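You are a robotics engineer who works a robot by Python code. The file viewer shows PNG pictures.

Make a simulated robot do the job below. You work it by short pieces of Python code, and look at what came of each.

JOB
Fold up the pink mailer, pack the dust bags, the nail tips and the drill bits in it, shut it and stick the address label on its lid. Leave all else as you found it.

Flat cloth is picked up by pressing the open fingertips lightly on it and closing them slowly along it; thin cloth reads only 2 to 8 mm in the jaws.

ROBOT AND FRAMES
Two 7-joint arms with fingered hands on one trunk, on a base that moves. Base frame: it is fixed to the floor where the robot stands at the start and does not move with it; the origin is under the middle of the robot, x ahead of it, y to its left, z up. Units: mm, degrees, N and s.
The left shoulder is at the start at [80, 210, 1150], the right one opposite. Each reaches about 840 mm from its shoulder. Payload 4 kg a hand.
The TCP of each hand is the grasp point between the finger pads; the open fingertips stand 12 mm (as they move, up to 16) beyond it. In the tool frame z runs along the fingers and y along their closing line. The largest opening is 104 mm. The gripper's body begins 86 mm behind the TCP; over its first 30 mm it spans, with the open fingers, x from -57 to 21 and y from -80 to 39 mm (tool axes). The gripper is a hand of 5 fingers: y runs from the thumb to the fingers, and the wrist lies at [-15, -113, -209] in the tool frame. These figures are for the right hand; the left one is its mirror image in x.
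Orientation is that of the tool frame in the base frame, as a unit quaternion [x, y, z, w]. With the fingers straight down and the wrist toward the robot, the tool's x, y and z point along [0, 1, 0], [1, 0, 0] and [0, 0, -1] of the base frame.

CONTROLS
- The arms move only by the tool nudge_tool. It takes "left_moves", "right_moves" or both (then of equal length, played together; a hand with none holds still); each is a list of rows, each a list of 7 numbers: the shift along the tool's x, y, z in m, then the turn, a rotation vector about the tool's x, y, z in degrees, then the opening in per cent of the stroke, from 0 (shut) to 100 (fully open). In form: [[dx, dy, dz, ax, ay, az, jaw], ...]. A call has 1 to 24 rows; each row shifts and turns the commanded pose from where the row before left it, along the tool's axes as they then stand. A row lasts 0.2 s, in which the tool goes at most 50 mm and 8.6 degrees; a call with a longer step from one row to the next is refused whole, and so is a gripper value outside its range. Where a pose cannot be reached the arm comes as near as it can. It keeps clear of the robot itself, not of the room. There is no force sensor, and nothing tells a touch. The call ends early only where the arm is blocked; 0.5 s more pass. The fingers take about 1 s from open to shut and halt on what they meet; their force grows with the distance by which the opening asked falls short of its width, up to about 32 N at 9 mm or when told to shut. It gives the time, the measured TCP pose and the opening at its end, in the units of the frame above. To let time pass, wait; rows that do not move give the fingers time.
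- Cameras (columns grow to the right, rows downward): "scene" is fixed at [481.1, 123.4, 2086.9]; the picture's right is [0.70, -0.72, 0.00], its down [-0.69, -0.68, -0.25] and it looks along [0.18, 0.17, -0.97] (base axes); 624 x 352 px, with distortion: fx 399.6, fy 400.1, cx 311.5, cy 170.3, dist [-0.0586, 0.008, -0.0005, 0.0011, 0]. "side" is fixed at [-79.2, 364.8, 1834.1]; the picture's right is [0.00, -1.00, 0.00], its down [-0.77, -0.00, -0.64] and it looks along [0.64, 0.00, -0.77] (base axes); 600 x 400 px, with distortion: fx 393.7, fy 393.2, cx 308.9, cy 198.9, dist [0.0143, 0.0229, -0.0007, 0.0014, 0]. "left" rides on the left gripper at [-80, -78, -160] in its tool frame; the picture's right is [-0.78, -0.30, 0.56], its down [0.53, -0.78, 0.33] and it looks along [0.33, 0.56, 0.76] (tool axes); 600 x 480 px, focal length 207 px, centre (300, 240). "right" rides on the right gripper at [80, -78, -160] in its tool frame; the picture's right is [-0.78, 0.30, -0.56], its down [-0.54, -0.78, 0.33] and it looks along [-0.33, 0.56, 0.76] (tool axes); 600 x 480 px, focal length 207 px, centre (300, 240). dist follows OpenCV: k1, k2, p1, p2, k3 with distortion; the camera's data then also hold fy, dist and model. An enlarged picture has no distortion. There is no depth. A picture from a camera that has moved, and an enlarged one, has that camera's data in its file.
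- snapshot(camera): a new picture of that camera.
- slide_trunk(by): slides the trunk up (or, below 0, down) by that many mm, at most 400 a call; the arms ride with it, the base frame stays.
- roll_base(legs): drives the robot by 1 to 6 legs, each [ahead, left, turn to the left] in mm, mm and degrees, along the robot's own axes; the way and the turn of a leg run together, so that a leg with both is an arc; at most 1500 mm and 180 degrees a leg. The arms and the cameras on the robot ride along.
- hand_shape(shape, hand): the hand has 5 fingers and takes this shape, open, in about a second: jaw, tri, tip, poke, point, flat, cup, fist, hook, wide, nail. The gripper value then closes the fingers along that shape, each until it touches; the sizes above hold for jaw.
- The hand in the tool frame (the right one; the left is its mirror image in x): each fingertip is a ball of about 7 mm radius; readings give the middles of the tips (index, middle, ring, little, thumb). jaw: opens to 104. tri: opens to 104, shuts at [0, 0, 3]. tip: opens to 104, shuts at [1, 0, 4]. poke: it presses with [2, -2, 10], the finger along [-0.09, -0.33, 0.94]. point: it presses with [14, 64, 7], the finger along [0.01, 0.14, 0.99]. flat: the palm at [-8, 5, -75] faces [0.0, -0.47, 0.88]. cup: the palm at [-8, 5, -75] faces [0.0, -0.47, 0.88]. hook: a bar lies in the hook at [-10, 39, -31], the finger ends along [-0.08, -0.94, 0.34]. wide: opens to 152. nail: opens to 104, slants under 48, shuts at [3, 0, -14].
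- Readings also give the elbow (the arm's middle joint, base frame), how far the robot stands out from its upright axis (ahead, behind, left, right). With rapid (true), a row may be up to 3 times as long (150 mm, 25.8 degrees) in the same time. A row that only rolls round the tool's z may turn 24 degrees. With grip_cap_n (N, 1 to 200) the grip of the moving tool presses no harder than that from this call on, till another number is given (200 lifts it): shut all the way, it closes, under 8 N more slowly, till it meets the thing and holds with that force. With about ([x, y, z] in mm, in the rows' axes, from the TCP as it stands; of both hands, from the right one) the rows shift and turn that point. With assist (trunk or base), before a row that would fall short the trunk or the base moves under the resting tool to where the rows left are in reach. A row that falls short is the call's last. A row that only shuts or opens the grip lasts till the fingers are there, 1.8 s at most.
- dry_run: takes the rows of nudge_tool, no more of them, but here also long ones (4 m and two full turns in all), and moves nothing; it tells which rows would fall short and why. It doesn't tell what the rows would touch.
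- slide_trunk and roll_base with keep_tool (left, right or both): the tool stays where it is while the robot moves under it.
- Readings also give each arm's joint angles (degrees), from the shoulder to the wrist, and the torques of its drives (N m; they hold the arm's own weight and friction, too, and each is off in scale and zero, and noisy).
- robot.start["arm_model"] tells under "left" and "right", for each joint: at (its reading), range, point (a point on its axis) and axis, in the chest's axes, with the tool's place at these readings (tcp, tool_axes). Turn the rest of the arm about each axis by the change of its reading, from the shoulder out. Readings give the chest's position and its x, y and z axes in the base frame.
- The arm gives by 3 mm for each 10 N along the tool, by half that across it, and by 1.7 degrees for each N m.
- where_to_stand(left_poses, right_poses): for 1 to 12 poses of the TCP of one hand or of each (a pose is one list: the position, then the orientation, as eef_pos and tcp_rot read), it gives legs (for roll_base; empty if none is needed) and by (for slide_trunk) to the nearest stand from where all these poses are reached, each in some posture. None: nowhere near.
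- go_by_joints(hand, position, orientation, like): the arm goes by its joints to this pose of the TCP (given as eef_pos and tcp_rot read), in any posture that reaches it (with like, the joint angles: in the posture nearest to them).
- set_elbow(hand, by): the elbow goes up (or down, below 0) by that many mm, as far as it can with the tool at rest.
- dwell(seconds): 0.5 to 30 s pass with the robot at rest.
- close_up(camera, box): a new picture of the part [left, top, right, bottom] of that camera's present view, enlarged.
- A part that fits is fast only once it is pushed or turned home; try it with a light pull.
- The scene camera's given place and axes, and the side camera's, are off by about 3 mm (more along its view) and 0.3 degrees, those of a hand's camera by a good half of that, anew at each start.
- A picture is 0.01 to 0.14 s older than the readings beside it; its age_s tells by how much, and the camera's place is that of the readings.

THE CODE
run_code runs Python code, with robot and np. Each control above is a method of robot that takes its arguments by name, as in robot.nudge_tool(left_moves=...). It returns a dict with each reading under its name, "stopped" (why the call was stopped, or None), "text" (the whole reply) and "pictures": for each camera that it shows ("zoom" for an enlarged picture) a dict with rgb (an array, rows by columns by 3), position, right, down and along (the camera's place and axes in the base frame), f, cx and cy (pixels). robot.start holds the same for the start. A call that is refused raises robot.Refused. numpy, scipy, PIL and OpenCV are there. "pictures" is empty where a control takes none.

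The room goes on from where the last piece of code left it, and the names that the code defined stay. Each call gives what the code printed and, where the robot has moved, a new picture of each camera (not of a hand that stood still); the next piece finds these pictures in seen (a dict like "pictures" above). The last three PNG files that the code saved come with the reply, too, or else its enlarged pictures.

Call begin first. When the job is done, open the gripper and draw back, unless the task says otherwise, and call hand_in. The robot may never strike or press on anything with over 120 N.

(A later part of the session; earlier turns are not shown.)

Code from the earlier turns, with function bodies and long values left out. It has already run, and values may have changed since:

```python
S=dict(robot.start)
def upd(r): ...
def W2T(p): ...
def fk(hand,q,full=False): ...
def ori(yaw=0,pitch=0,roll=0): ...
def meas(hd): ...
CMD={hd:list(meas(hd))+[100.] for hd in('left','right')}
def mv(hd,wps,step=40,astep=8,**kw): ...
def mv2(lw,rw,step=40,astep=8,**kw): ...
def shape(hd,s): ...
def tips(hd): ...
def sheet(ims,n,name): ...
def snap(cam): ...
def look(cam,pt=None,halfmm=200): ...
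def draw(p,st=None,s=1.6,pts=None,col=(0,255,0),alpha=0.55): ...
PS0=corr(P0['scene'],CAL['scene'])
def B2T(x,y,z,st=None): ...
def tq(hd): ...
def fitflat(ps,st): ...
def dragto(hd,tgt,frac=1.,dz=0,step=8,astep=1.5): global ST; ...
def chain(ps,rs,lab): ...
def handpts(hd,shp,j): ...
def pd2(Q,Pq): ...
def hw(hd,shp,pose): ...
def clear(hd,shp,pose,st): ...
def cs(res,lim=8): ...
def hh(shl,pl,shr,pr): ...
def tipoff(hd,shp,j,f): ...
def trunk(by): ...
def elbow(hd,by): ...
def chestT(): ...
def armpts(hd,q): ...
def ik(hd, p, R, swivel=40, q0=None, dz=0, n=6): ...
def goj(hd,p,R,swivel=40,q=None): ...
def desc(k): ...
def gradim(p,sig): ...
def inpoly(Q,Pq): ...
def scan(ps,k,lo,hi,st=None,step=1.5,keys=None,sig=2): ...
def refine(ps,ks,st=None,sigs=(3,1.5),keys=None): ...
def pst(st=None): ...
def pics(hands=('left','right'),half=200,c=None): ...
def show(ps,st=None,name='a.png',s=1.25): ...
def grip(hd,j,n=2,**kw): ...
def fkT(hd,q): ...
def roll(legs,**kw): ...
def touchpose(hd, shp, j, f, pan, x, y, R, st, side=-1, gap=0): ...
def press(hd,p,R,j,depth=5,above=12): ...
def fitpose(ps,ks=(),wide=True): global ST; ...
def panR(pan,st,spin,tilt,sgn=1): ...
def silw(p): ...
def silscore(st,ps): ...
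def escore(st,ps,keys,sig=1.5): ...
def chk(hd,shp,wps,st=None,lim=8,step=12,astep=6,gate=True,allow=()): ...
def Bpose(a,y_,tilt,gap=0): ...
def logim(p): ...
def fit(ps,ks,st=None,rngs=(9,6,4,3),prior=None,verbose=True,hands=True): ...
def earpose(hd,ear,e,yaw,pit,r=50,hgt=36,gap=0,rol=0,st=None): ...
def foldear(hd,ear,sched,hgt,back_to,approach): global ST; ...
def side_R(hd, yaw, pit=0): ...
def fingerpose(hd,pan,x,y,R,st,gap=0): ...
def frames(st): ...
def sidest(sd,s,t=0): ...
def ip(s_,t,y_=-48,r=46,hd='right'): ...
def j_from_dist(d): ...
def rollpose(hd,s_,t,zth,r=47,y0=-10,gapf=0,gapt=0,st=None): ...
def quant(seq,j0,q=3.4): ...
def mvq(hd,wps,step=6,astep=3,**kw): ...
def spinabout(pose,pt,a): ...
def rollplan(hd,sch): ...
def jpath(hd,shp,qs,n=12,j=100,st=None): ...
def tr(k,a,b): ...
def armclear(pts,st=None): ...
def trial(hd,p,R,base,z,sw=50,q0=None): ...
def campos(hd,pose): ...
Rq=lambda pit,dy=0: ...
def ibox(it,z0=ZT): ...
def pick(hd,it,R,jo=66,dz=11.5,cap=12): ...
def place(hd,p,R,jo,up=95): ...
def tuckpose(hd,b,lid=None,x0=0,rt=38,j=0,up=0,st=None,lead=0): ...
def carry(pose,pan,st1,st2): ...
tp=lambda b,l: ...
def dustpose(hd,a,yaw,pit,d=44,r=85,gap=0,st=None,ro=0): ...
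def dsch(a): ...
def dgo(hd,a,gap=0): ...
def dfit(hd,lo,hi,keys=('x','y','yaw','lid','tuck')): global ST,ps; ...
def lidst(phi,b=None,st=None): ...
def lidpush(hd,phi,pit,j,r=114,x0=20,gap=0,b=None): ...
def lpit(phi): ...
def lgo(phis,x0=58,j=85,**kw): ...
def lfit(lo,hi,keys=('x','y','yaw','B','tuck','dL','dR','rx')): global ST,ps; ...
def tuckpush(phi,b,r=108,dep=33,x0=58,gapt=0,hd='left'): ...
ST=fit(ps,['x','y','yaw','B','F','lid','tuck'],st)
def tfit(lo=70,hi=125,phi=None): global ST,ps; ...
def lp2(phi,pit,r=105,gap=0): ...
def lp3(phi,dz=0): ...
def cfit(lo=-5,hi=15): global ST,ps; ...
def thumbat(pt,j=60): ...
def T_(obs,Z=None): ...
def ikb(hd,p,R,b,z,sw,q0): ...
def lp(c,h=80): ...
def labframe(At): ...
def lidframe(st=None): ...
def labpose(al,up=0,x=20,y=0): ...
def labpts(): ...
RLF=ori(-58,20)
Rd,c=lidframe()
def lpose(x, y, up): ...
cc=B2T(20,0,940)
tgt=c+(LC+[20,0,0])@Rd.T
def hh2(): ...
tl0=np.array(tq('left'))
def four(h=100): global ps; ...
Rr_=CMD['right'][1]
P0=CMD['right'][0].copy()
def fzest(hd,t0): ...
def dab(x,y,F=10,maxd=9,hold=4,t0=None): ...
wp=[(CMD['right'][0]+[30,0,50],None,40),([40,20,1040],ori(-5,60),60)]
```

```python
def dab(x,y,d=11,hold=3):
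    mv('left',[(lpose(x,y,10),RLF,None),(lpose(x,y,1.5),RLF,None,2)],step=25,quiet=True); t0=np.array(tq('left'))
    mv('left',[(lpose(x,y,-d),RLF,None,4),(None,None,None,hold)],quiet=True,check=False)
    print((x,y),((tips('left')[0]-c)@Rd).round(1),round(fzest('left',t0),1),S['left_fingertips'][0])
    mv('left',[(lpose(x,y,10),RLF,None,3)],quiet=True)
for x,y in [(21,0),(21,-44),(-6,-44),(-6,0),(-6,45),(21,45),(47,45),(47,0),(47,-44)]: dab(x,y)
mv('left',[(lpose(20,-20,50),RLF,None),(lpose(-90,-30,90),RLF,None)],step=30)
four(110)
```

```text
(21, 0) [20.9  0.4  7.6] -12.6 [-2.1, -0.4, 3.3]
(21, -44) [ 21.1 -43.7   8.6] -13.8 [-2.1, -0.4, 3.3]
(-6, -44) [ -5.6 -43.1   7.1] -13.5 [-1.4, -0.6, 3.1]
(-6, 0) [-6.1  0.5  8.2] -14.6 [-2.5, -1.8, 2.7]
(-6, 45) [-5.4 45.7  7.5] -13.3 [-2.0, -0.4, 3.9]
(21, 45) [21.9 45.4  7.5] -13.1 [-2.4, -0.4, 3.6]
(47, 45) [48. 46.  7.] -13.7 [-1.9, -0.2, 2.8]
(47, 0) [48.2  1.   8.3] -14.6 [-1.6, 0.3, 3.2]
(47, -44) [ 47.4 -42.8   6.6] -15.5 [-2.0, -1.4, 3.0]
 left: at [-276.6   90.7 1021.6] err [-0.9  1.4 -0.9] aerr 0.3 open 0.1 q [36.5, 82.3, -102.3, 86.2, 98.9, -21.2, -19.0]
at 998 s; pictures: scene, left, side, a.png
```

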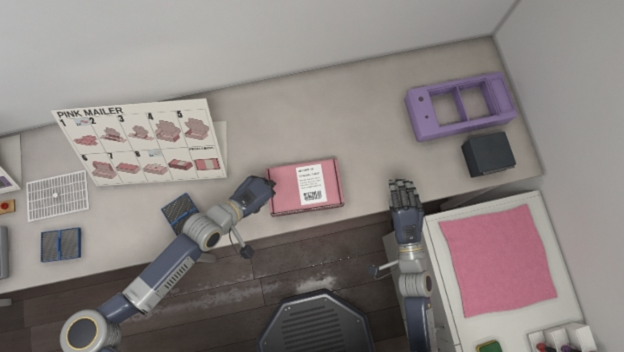

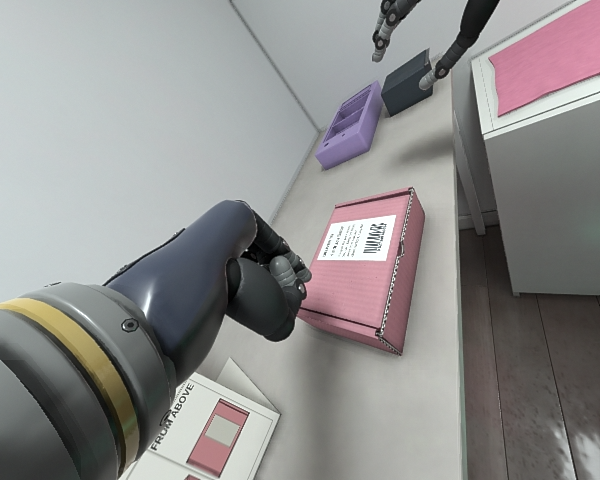

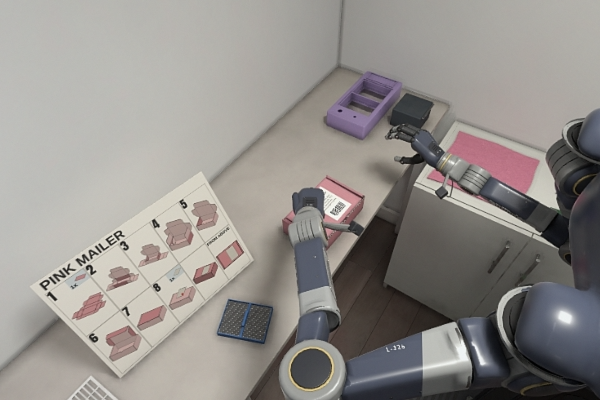

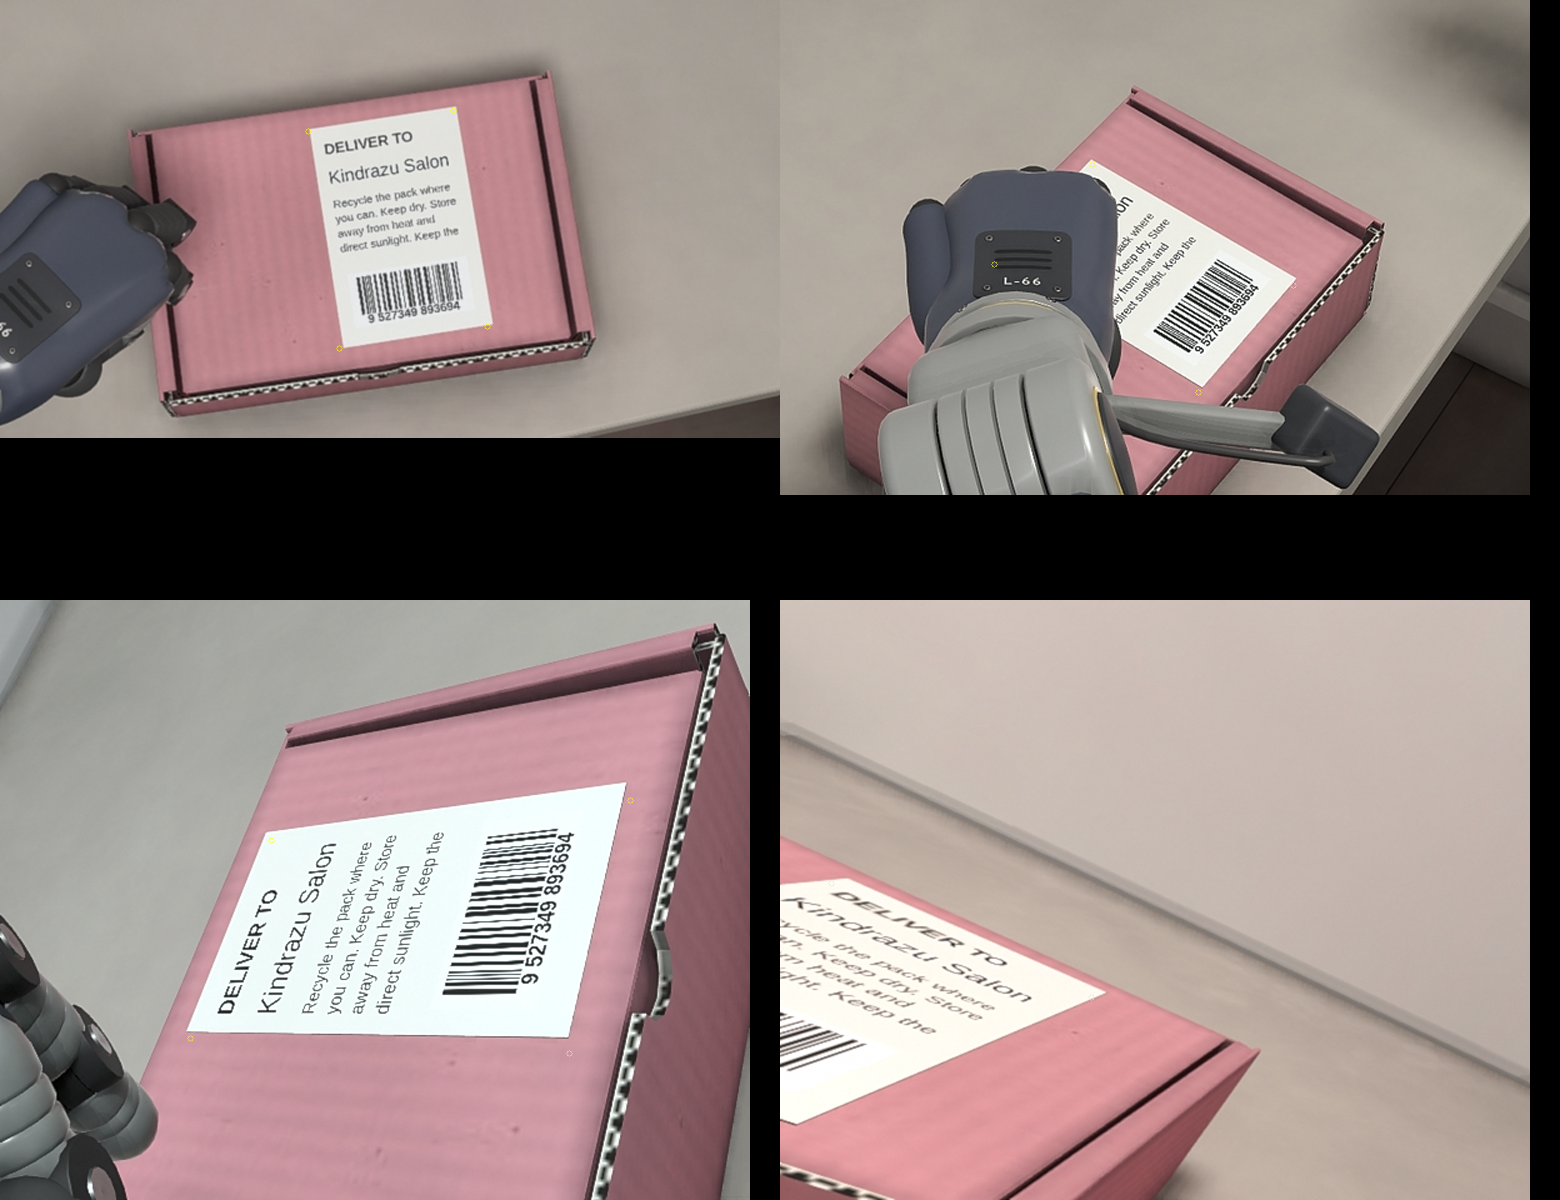

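```python
b4=look('scene',cc,100)
mv('left',[(lpose(5,-25,40),RLF,None),(lpose(5,-25,2.5),RLF,None,4)],step=30,quiet=True); t0=np.array(tq('left'))
mv('left',[(lpose(5,-25,-2.2),RLF,None,2),(None,None,None,1)],quiet=True,check=False); print(((tips('left')[0]-c)@Rd).round(1),round(fzest('left',t0),1))
mv('left',[(lpose(23,-25,-2.2),RLF,None,8),(None,None,None,1)],quiet=True,check=False); print(((tips('left')[0]-c)@Rd).round(1),round(fzest('left',t0),1),S['left_fingertips'][0])
mv('left',[(lpose(23,-25,20),RLF,None,3),(lpose(20,-20,50),RLF,None),(lpose(-130,-30,110),RLF,None)],step=30,quiet=True)
af=look('scene',cc,100)
A_,B_=draw(b4,None,1.6,tgt),draw(af,None,1.6,tgt)
sheet([A_,B_,np.clip(np.abs(A_.astype(int)-B_.astype(int))*3,0,255).astype(np.uint8)],1,'a.png')
```

```text
[  5.3 -24.6   7.5] -6.3
[ 21.9 -22.1   8.5] -5.4 [-2.0, -0.1, 3.0]
at 1006 s; pictures: scene, left, side, a.png
```

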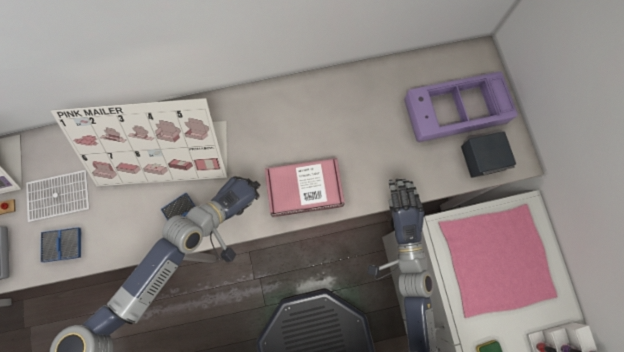

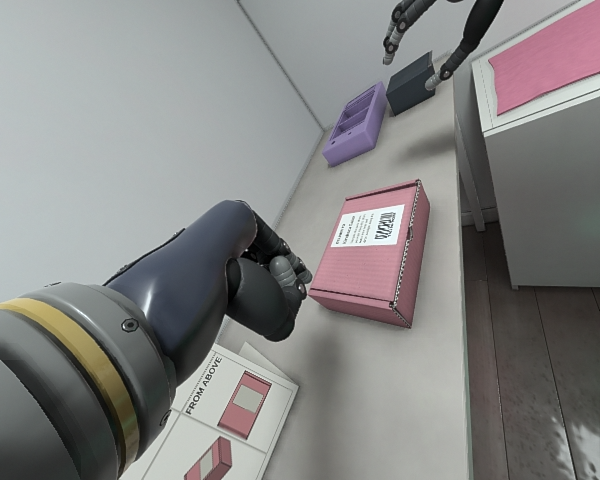

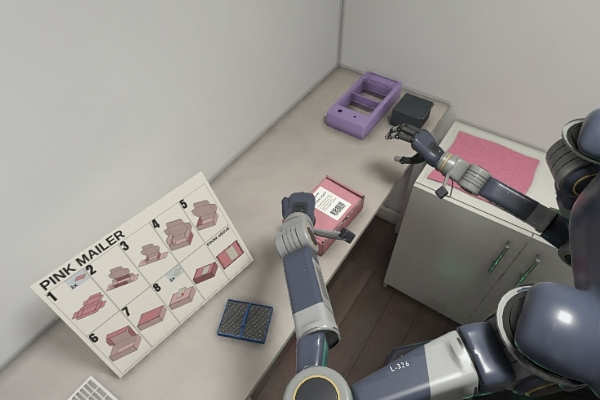

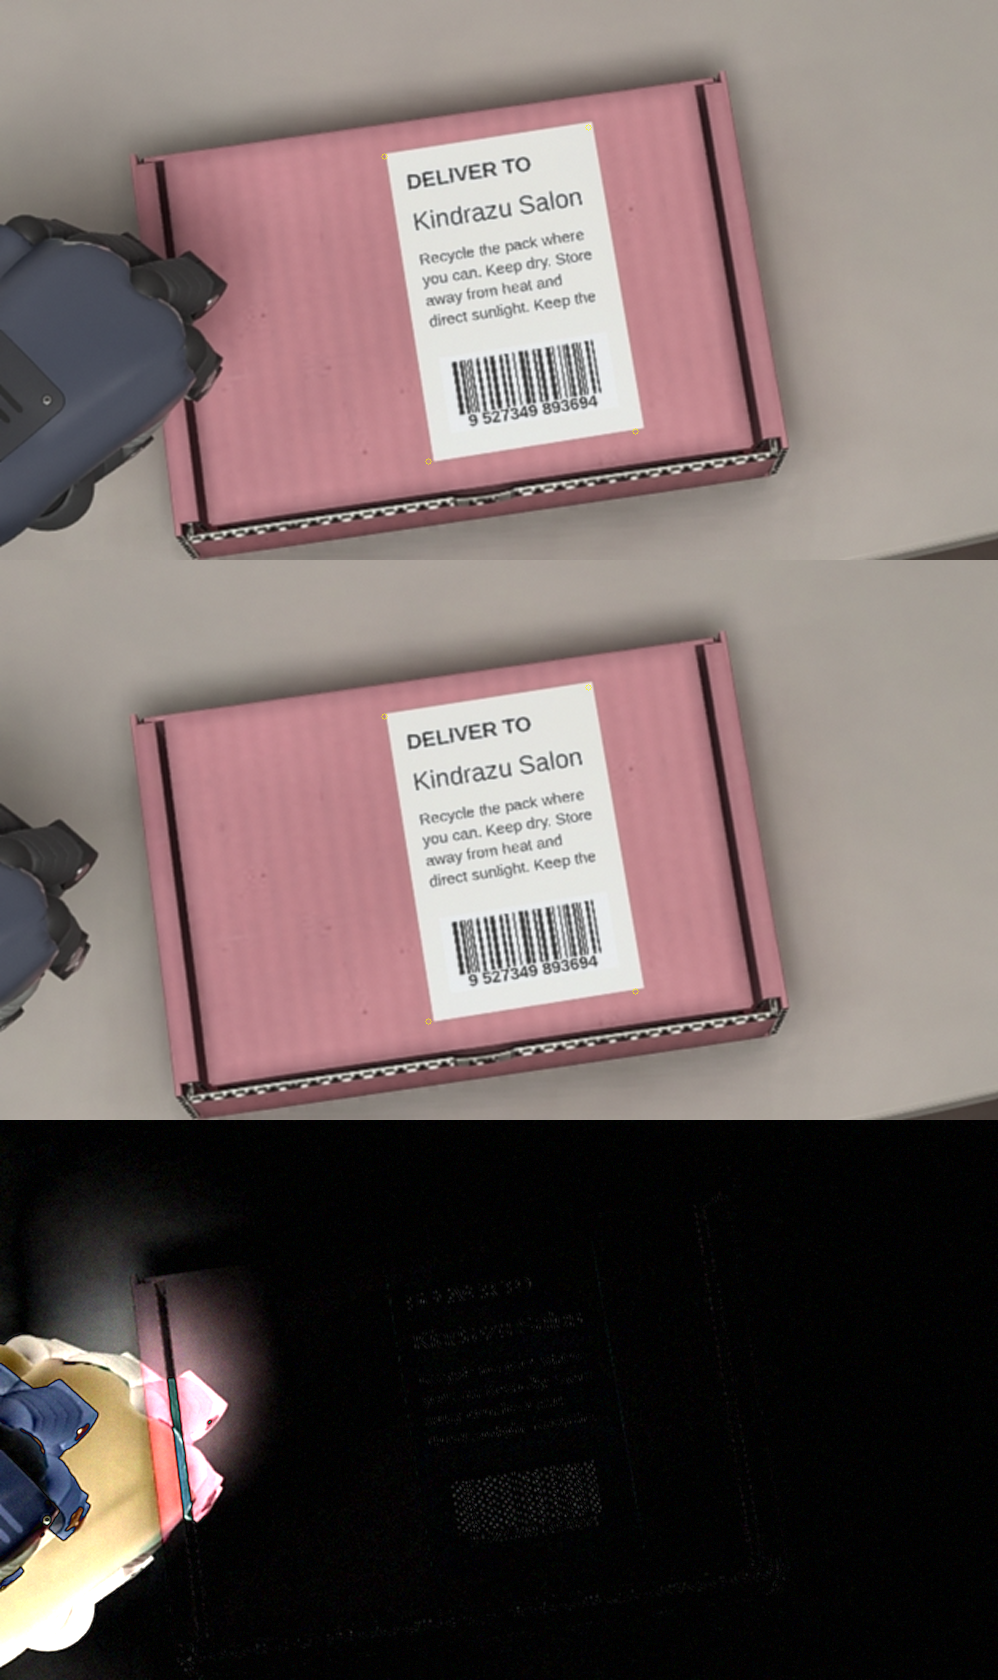

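```python
mv('left',[([-380,30,1070],ori(-50,15),None)],step=30); shape('left','jaw')
mv('right',[([60,10,1070],ori(5,45),100)],step=30,astep=6)
upd(robot.dwell(seconds=5))
cfit(); print({k:round(float(ST[k]),1) for k in ('x','y','yaw','B','F','lid')})
ps=[look('scene',B2T(0,0,900),110),look('side',B2T(0,0,900),120),look('left',B2T(0,0,900),130),look('right',B2T(0,0,900),130)]; show(ps,None,'a.png')
now=snap('scene'); sheet([draw(PS0,None,2),draw(now,None,2)],1,'b.png')
```

```text
left: at [-379.5   30.6 1070.7] err [0.5 0.6 0.7] aerr 0.3 open 0.1 q [57.0, 97.4, -102.7, 106.3, 98.0, -24.0, -5.5]
left jaw [[-5.4, 57.0, 2.6], [11.1, 55.4, 4.3], [28.7, 52.8, 1.0], [43.3, 49.8, -15.9], [0.3, -56.6, 2.0]]
 right: at [  60.7   10.8 1071. ] err [0.7 0.8 1. ] aerr 0.2 open 103.2 q [-67.7, -62.1, 69.0, 119.3, -1.7, -9.9, 58.4]
{'x': -181.4, 'y': 116.5, 'yaw': -4.3, 'B': 91.7, 'F': 84.2, 'lid': 91.0} n 886 med 0.79
phi -2.7
{'x': -181.4, 'y': 116.5, 'yaw': -4.3, 'B': 91.7, 'F': 84.2, 'lid': 91.0}
at 1021 s; pictures: scene, right, left, side, a.png, b.png
```

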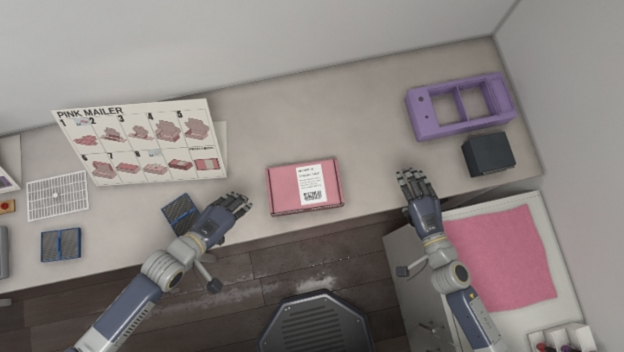

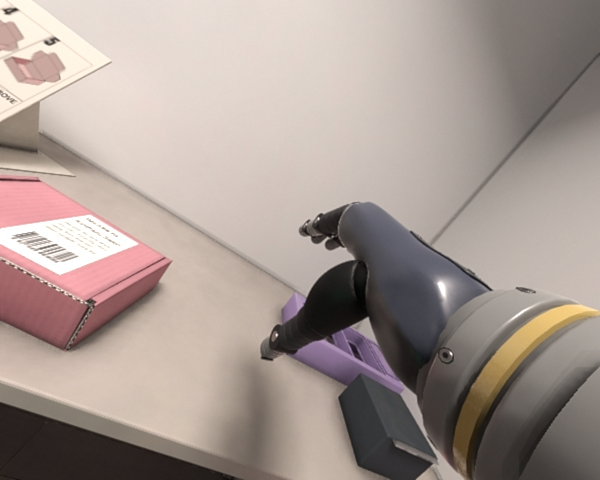

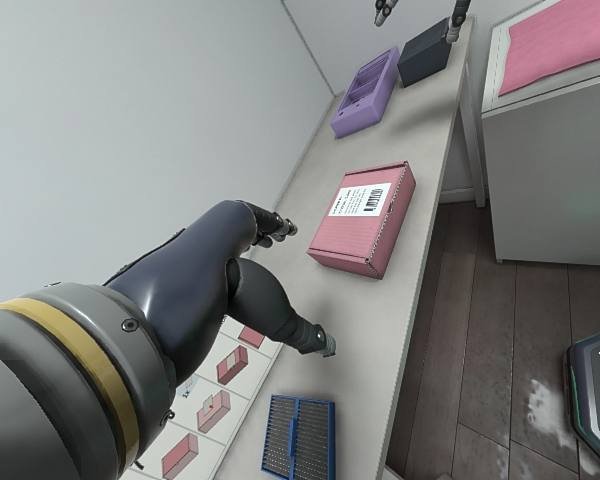

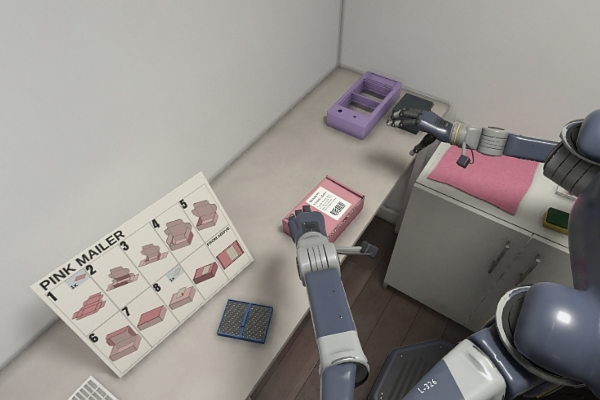

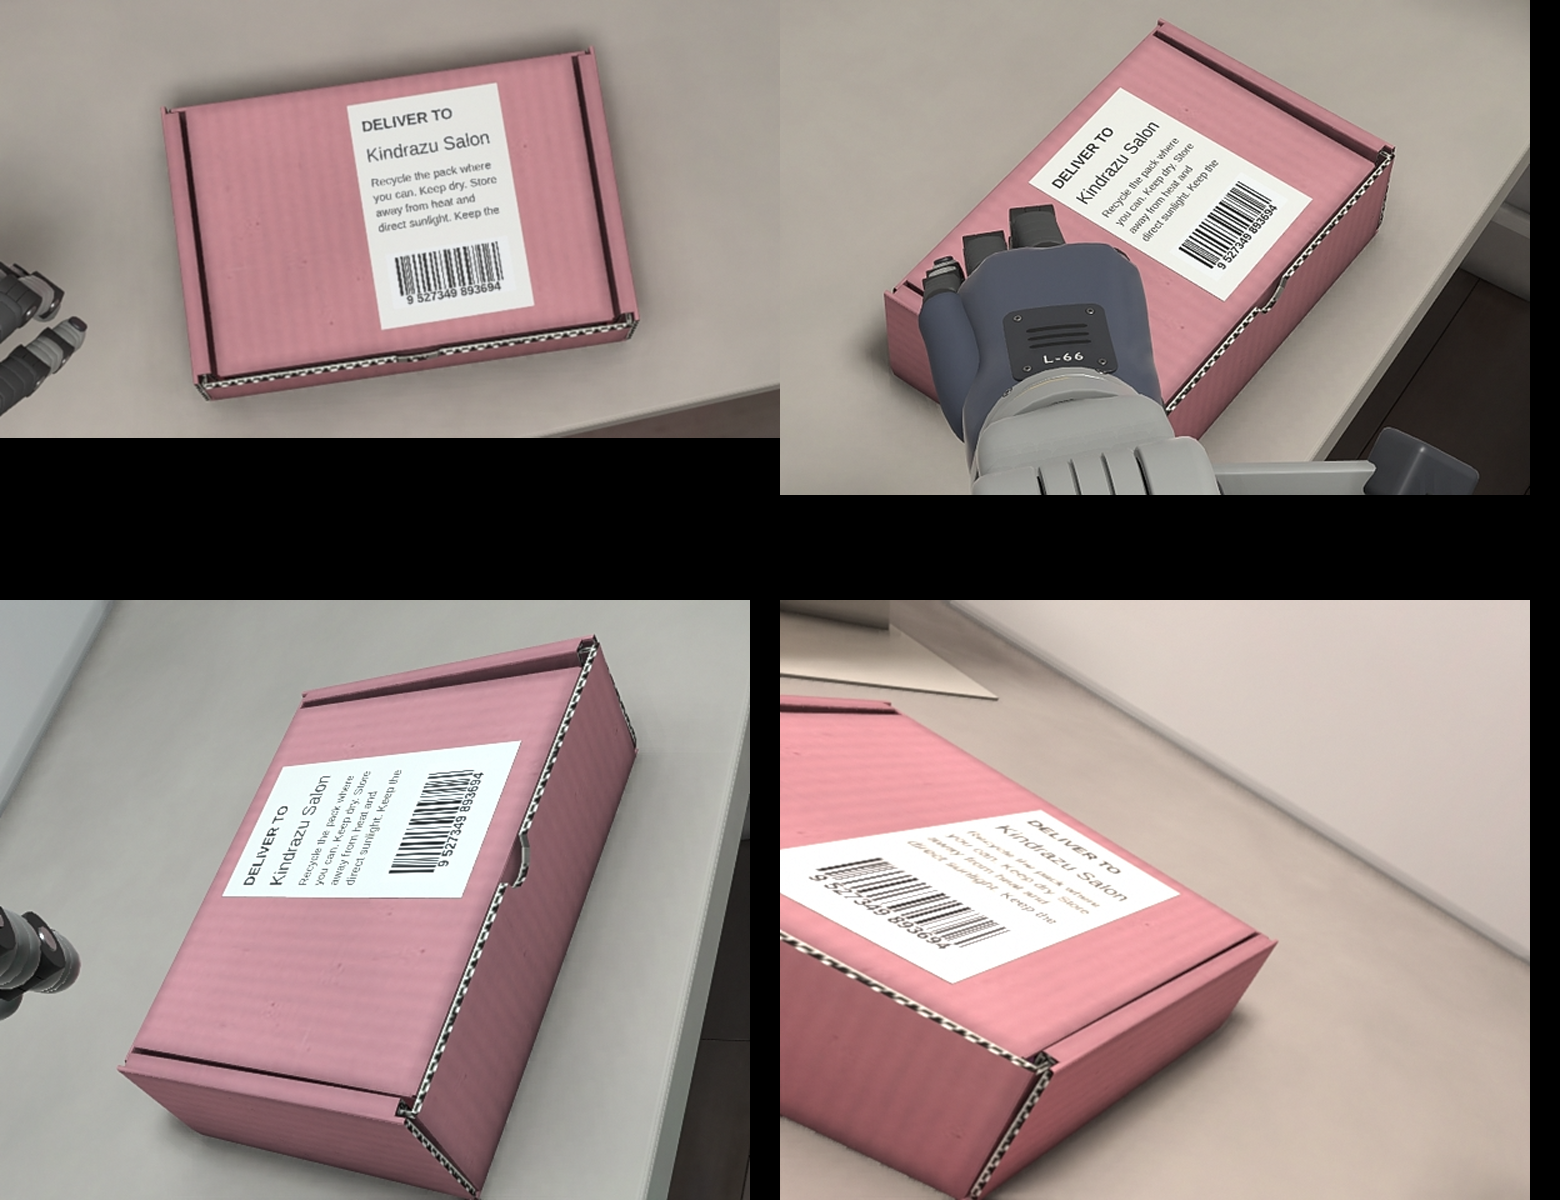

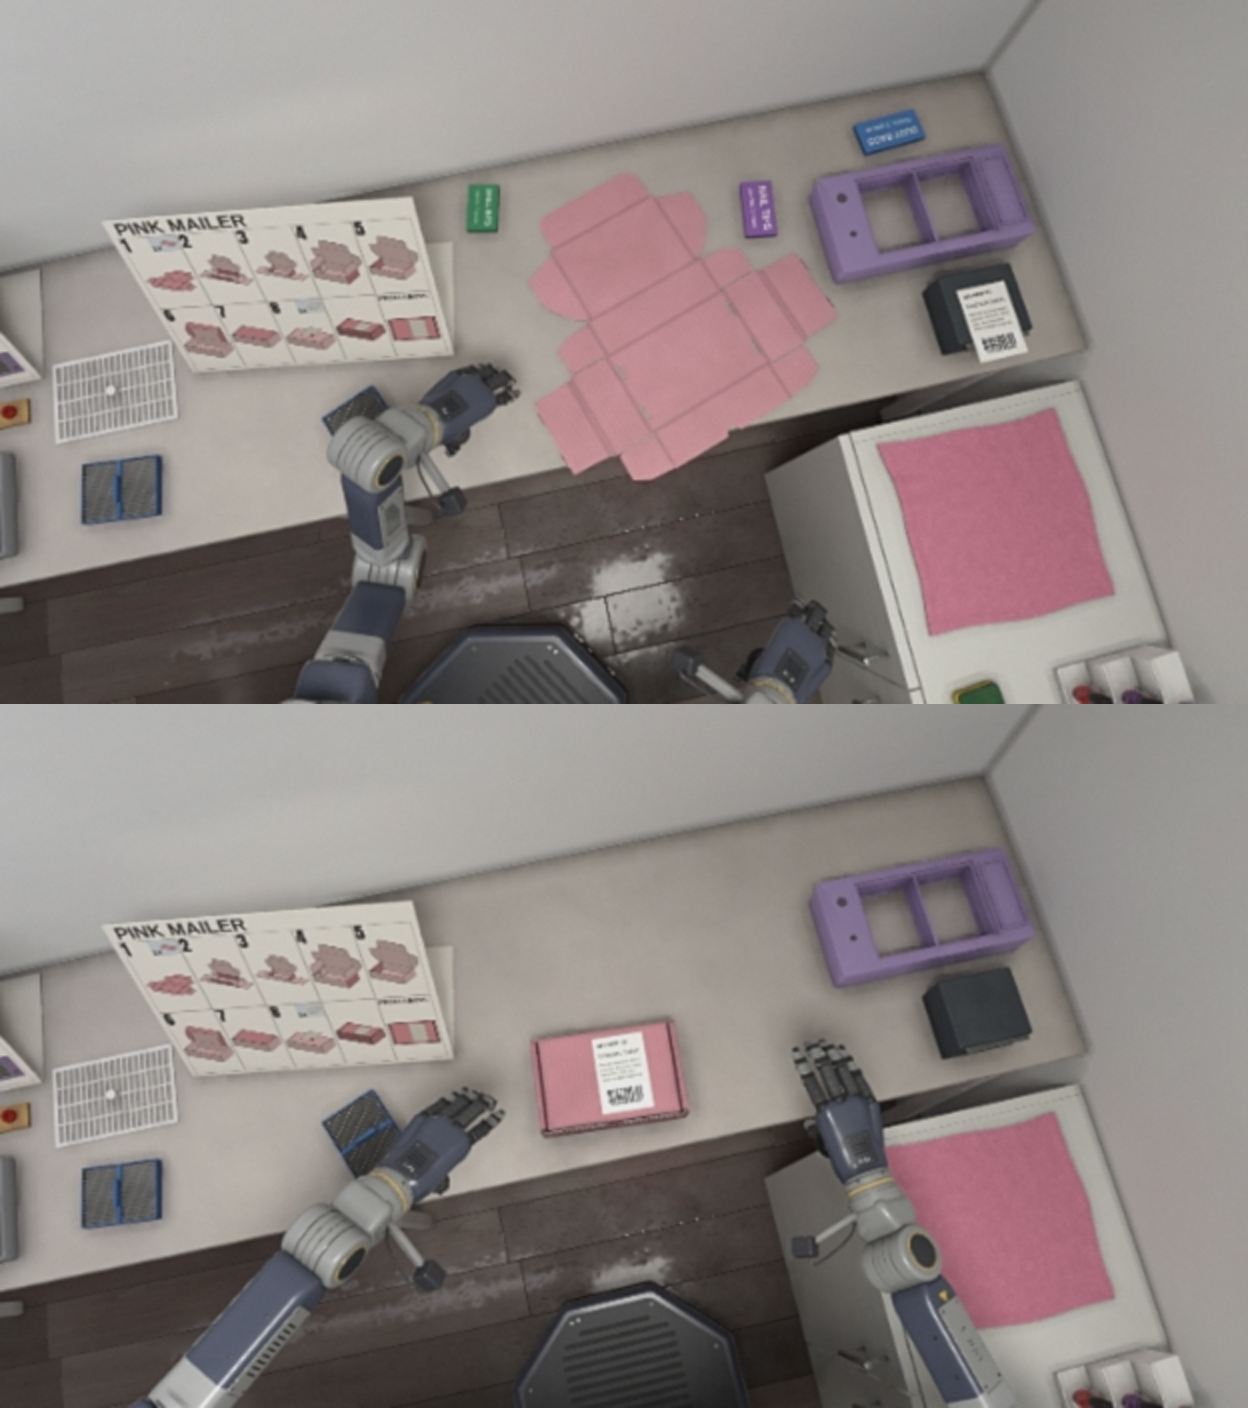

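```python
trunk(100)
mv2([([-450,-20,1170],None,100)],[([60,-10,1170],None,100)],step=25)
upd(robot.dwell(seconds=10))
cfit()
show([look('scene',B2T(0,0,900),110),look('side',B2T(0,0,900),120)],None,'a.png')
```

```text
left: at [-378.7   31.2 1170.2] err [1.3 1.2 0.2] aerr 0.3 open 96.5 q [57.0, 97.0, -103.0, 106.1, 97.7, -23.8, -5.7]
 right: at [  61.    10.1 1170.9] err [1.  0.1 0.9] aerr 0.3 open 103.2 q [-67.2, -61.1, 68.8, 119.0, 0.7, -9.5, 55.1]
 left: at [-449.2  -19.3 1170.1] err [0.8 0.7 0.1] aerr 0.2 open 96.5 q [76.4, 90.6, -99.5, 113.5, 106.4, -31.1, -25.3]
 right: at [  59.9  -10.9 1171.5] err [-0.1 -0.9  1.5] aerr 0.3 open 103.2 q [-61.4, -61.9, 65.4, 121.3, 0.1, -6.8, 54.2]
{'x': -181.2, 'y': 116.6, 'yaw': -4.3, 'B': 91.7, 'F': 84.8, 'lid': 90.0} n 881 med 0.86
phi -1.7
at 1040 s; pictures: scene, right, left, side, a.png
```

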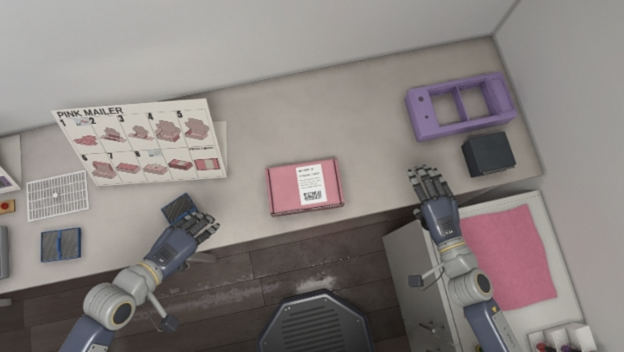

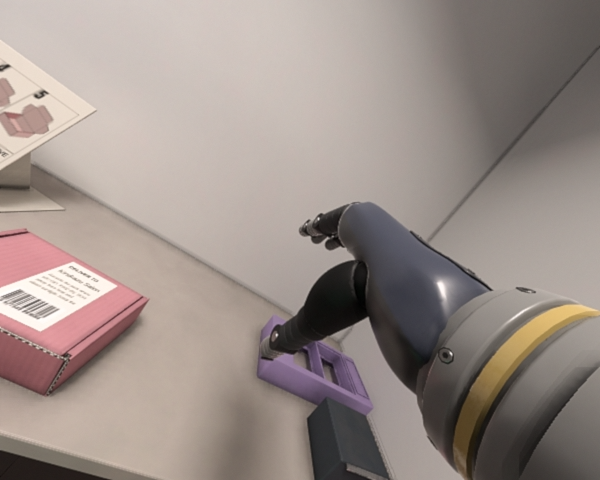

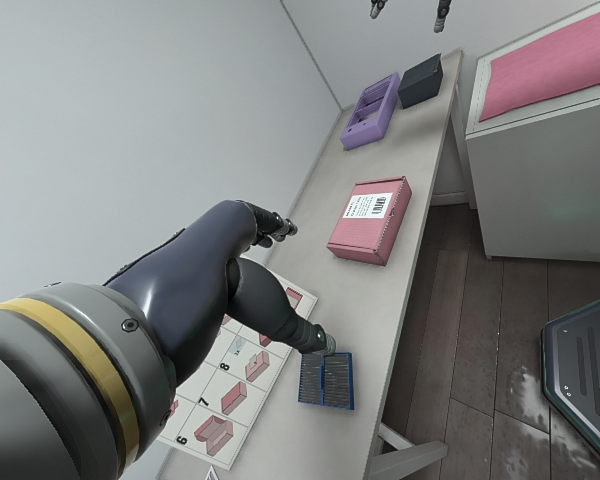

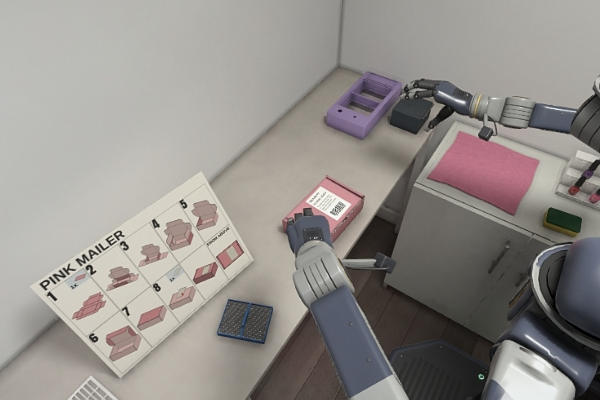

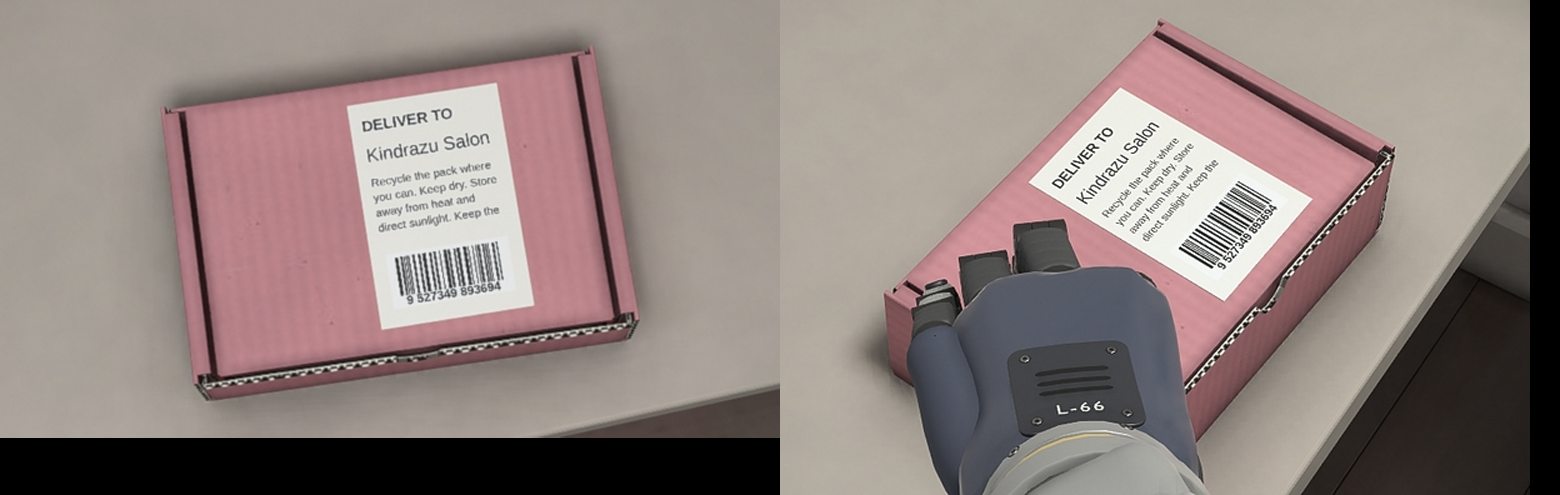

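Request:
hand_in()

```text
Handed in.
```

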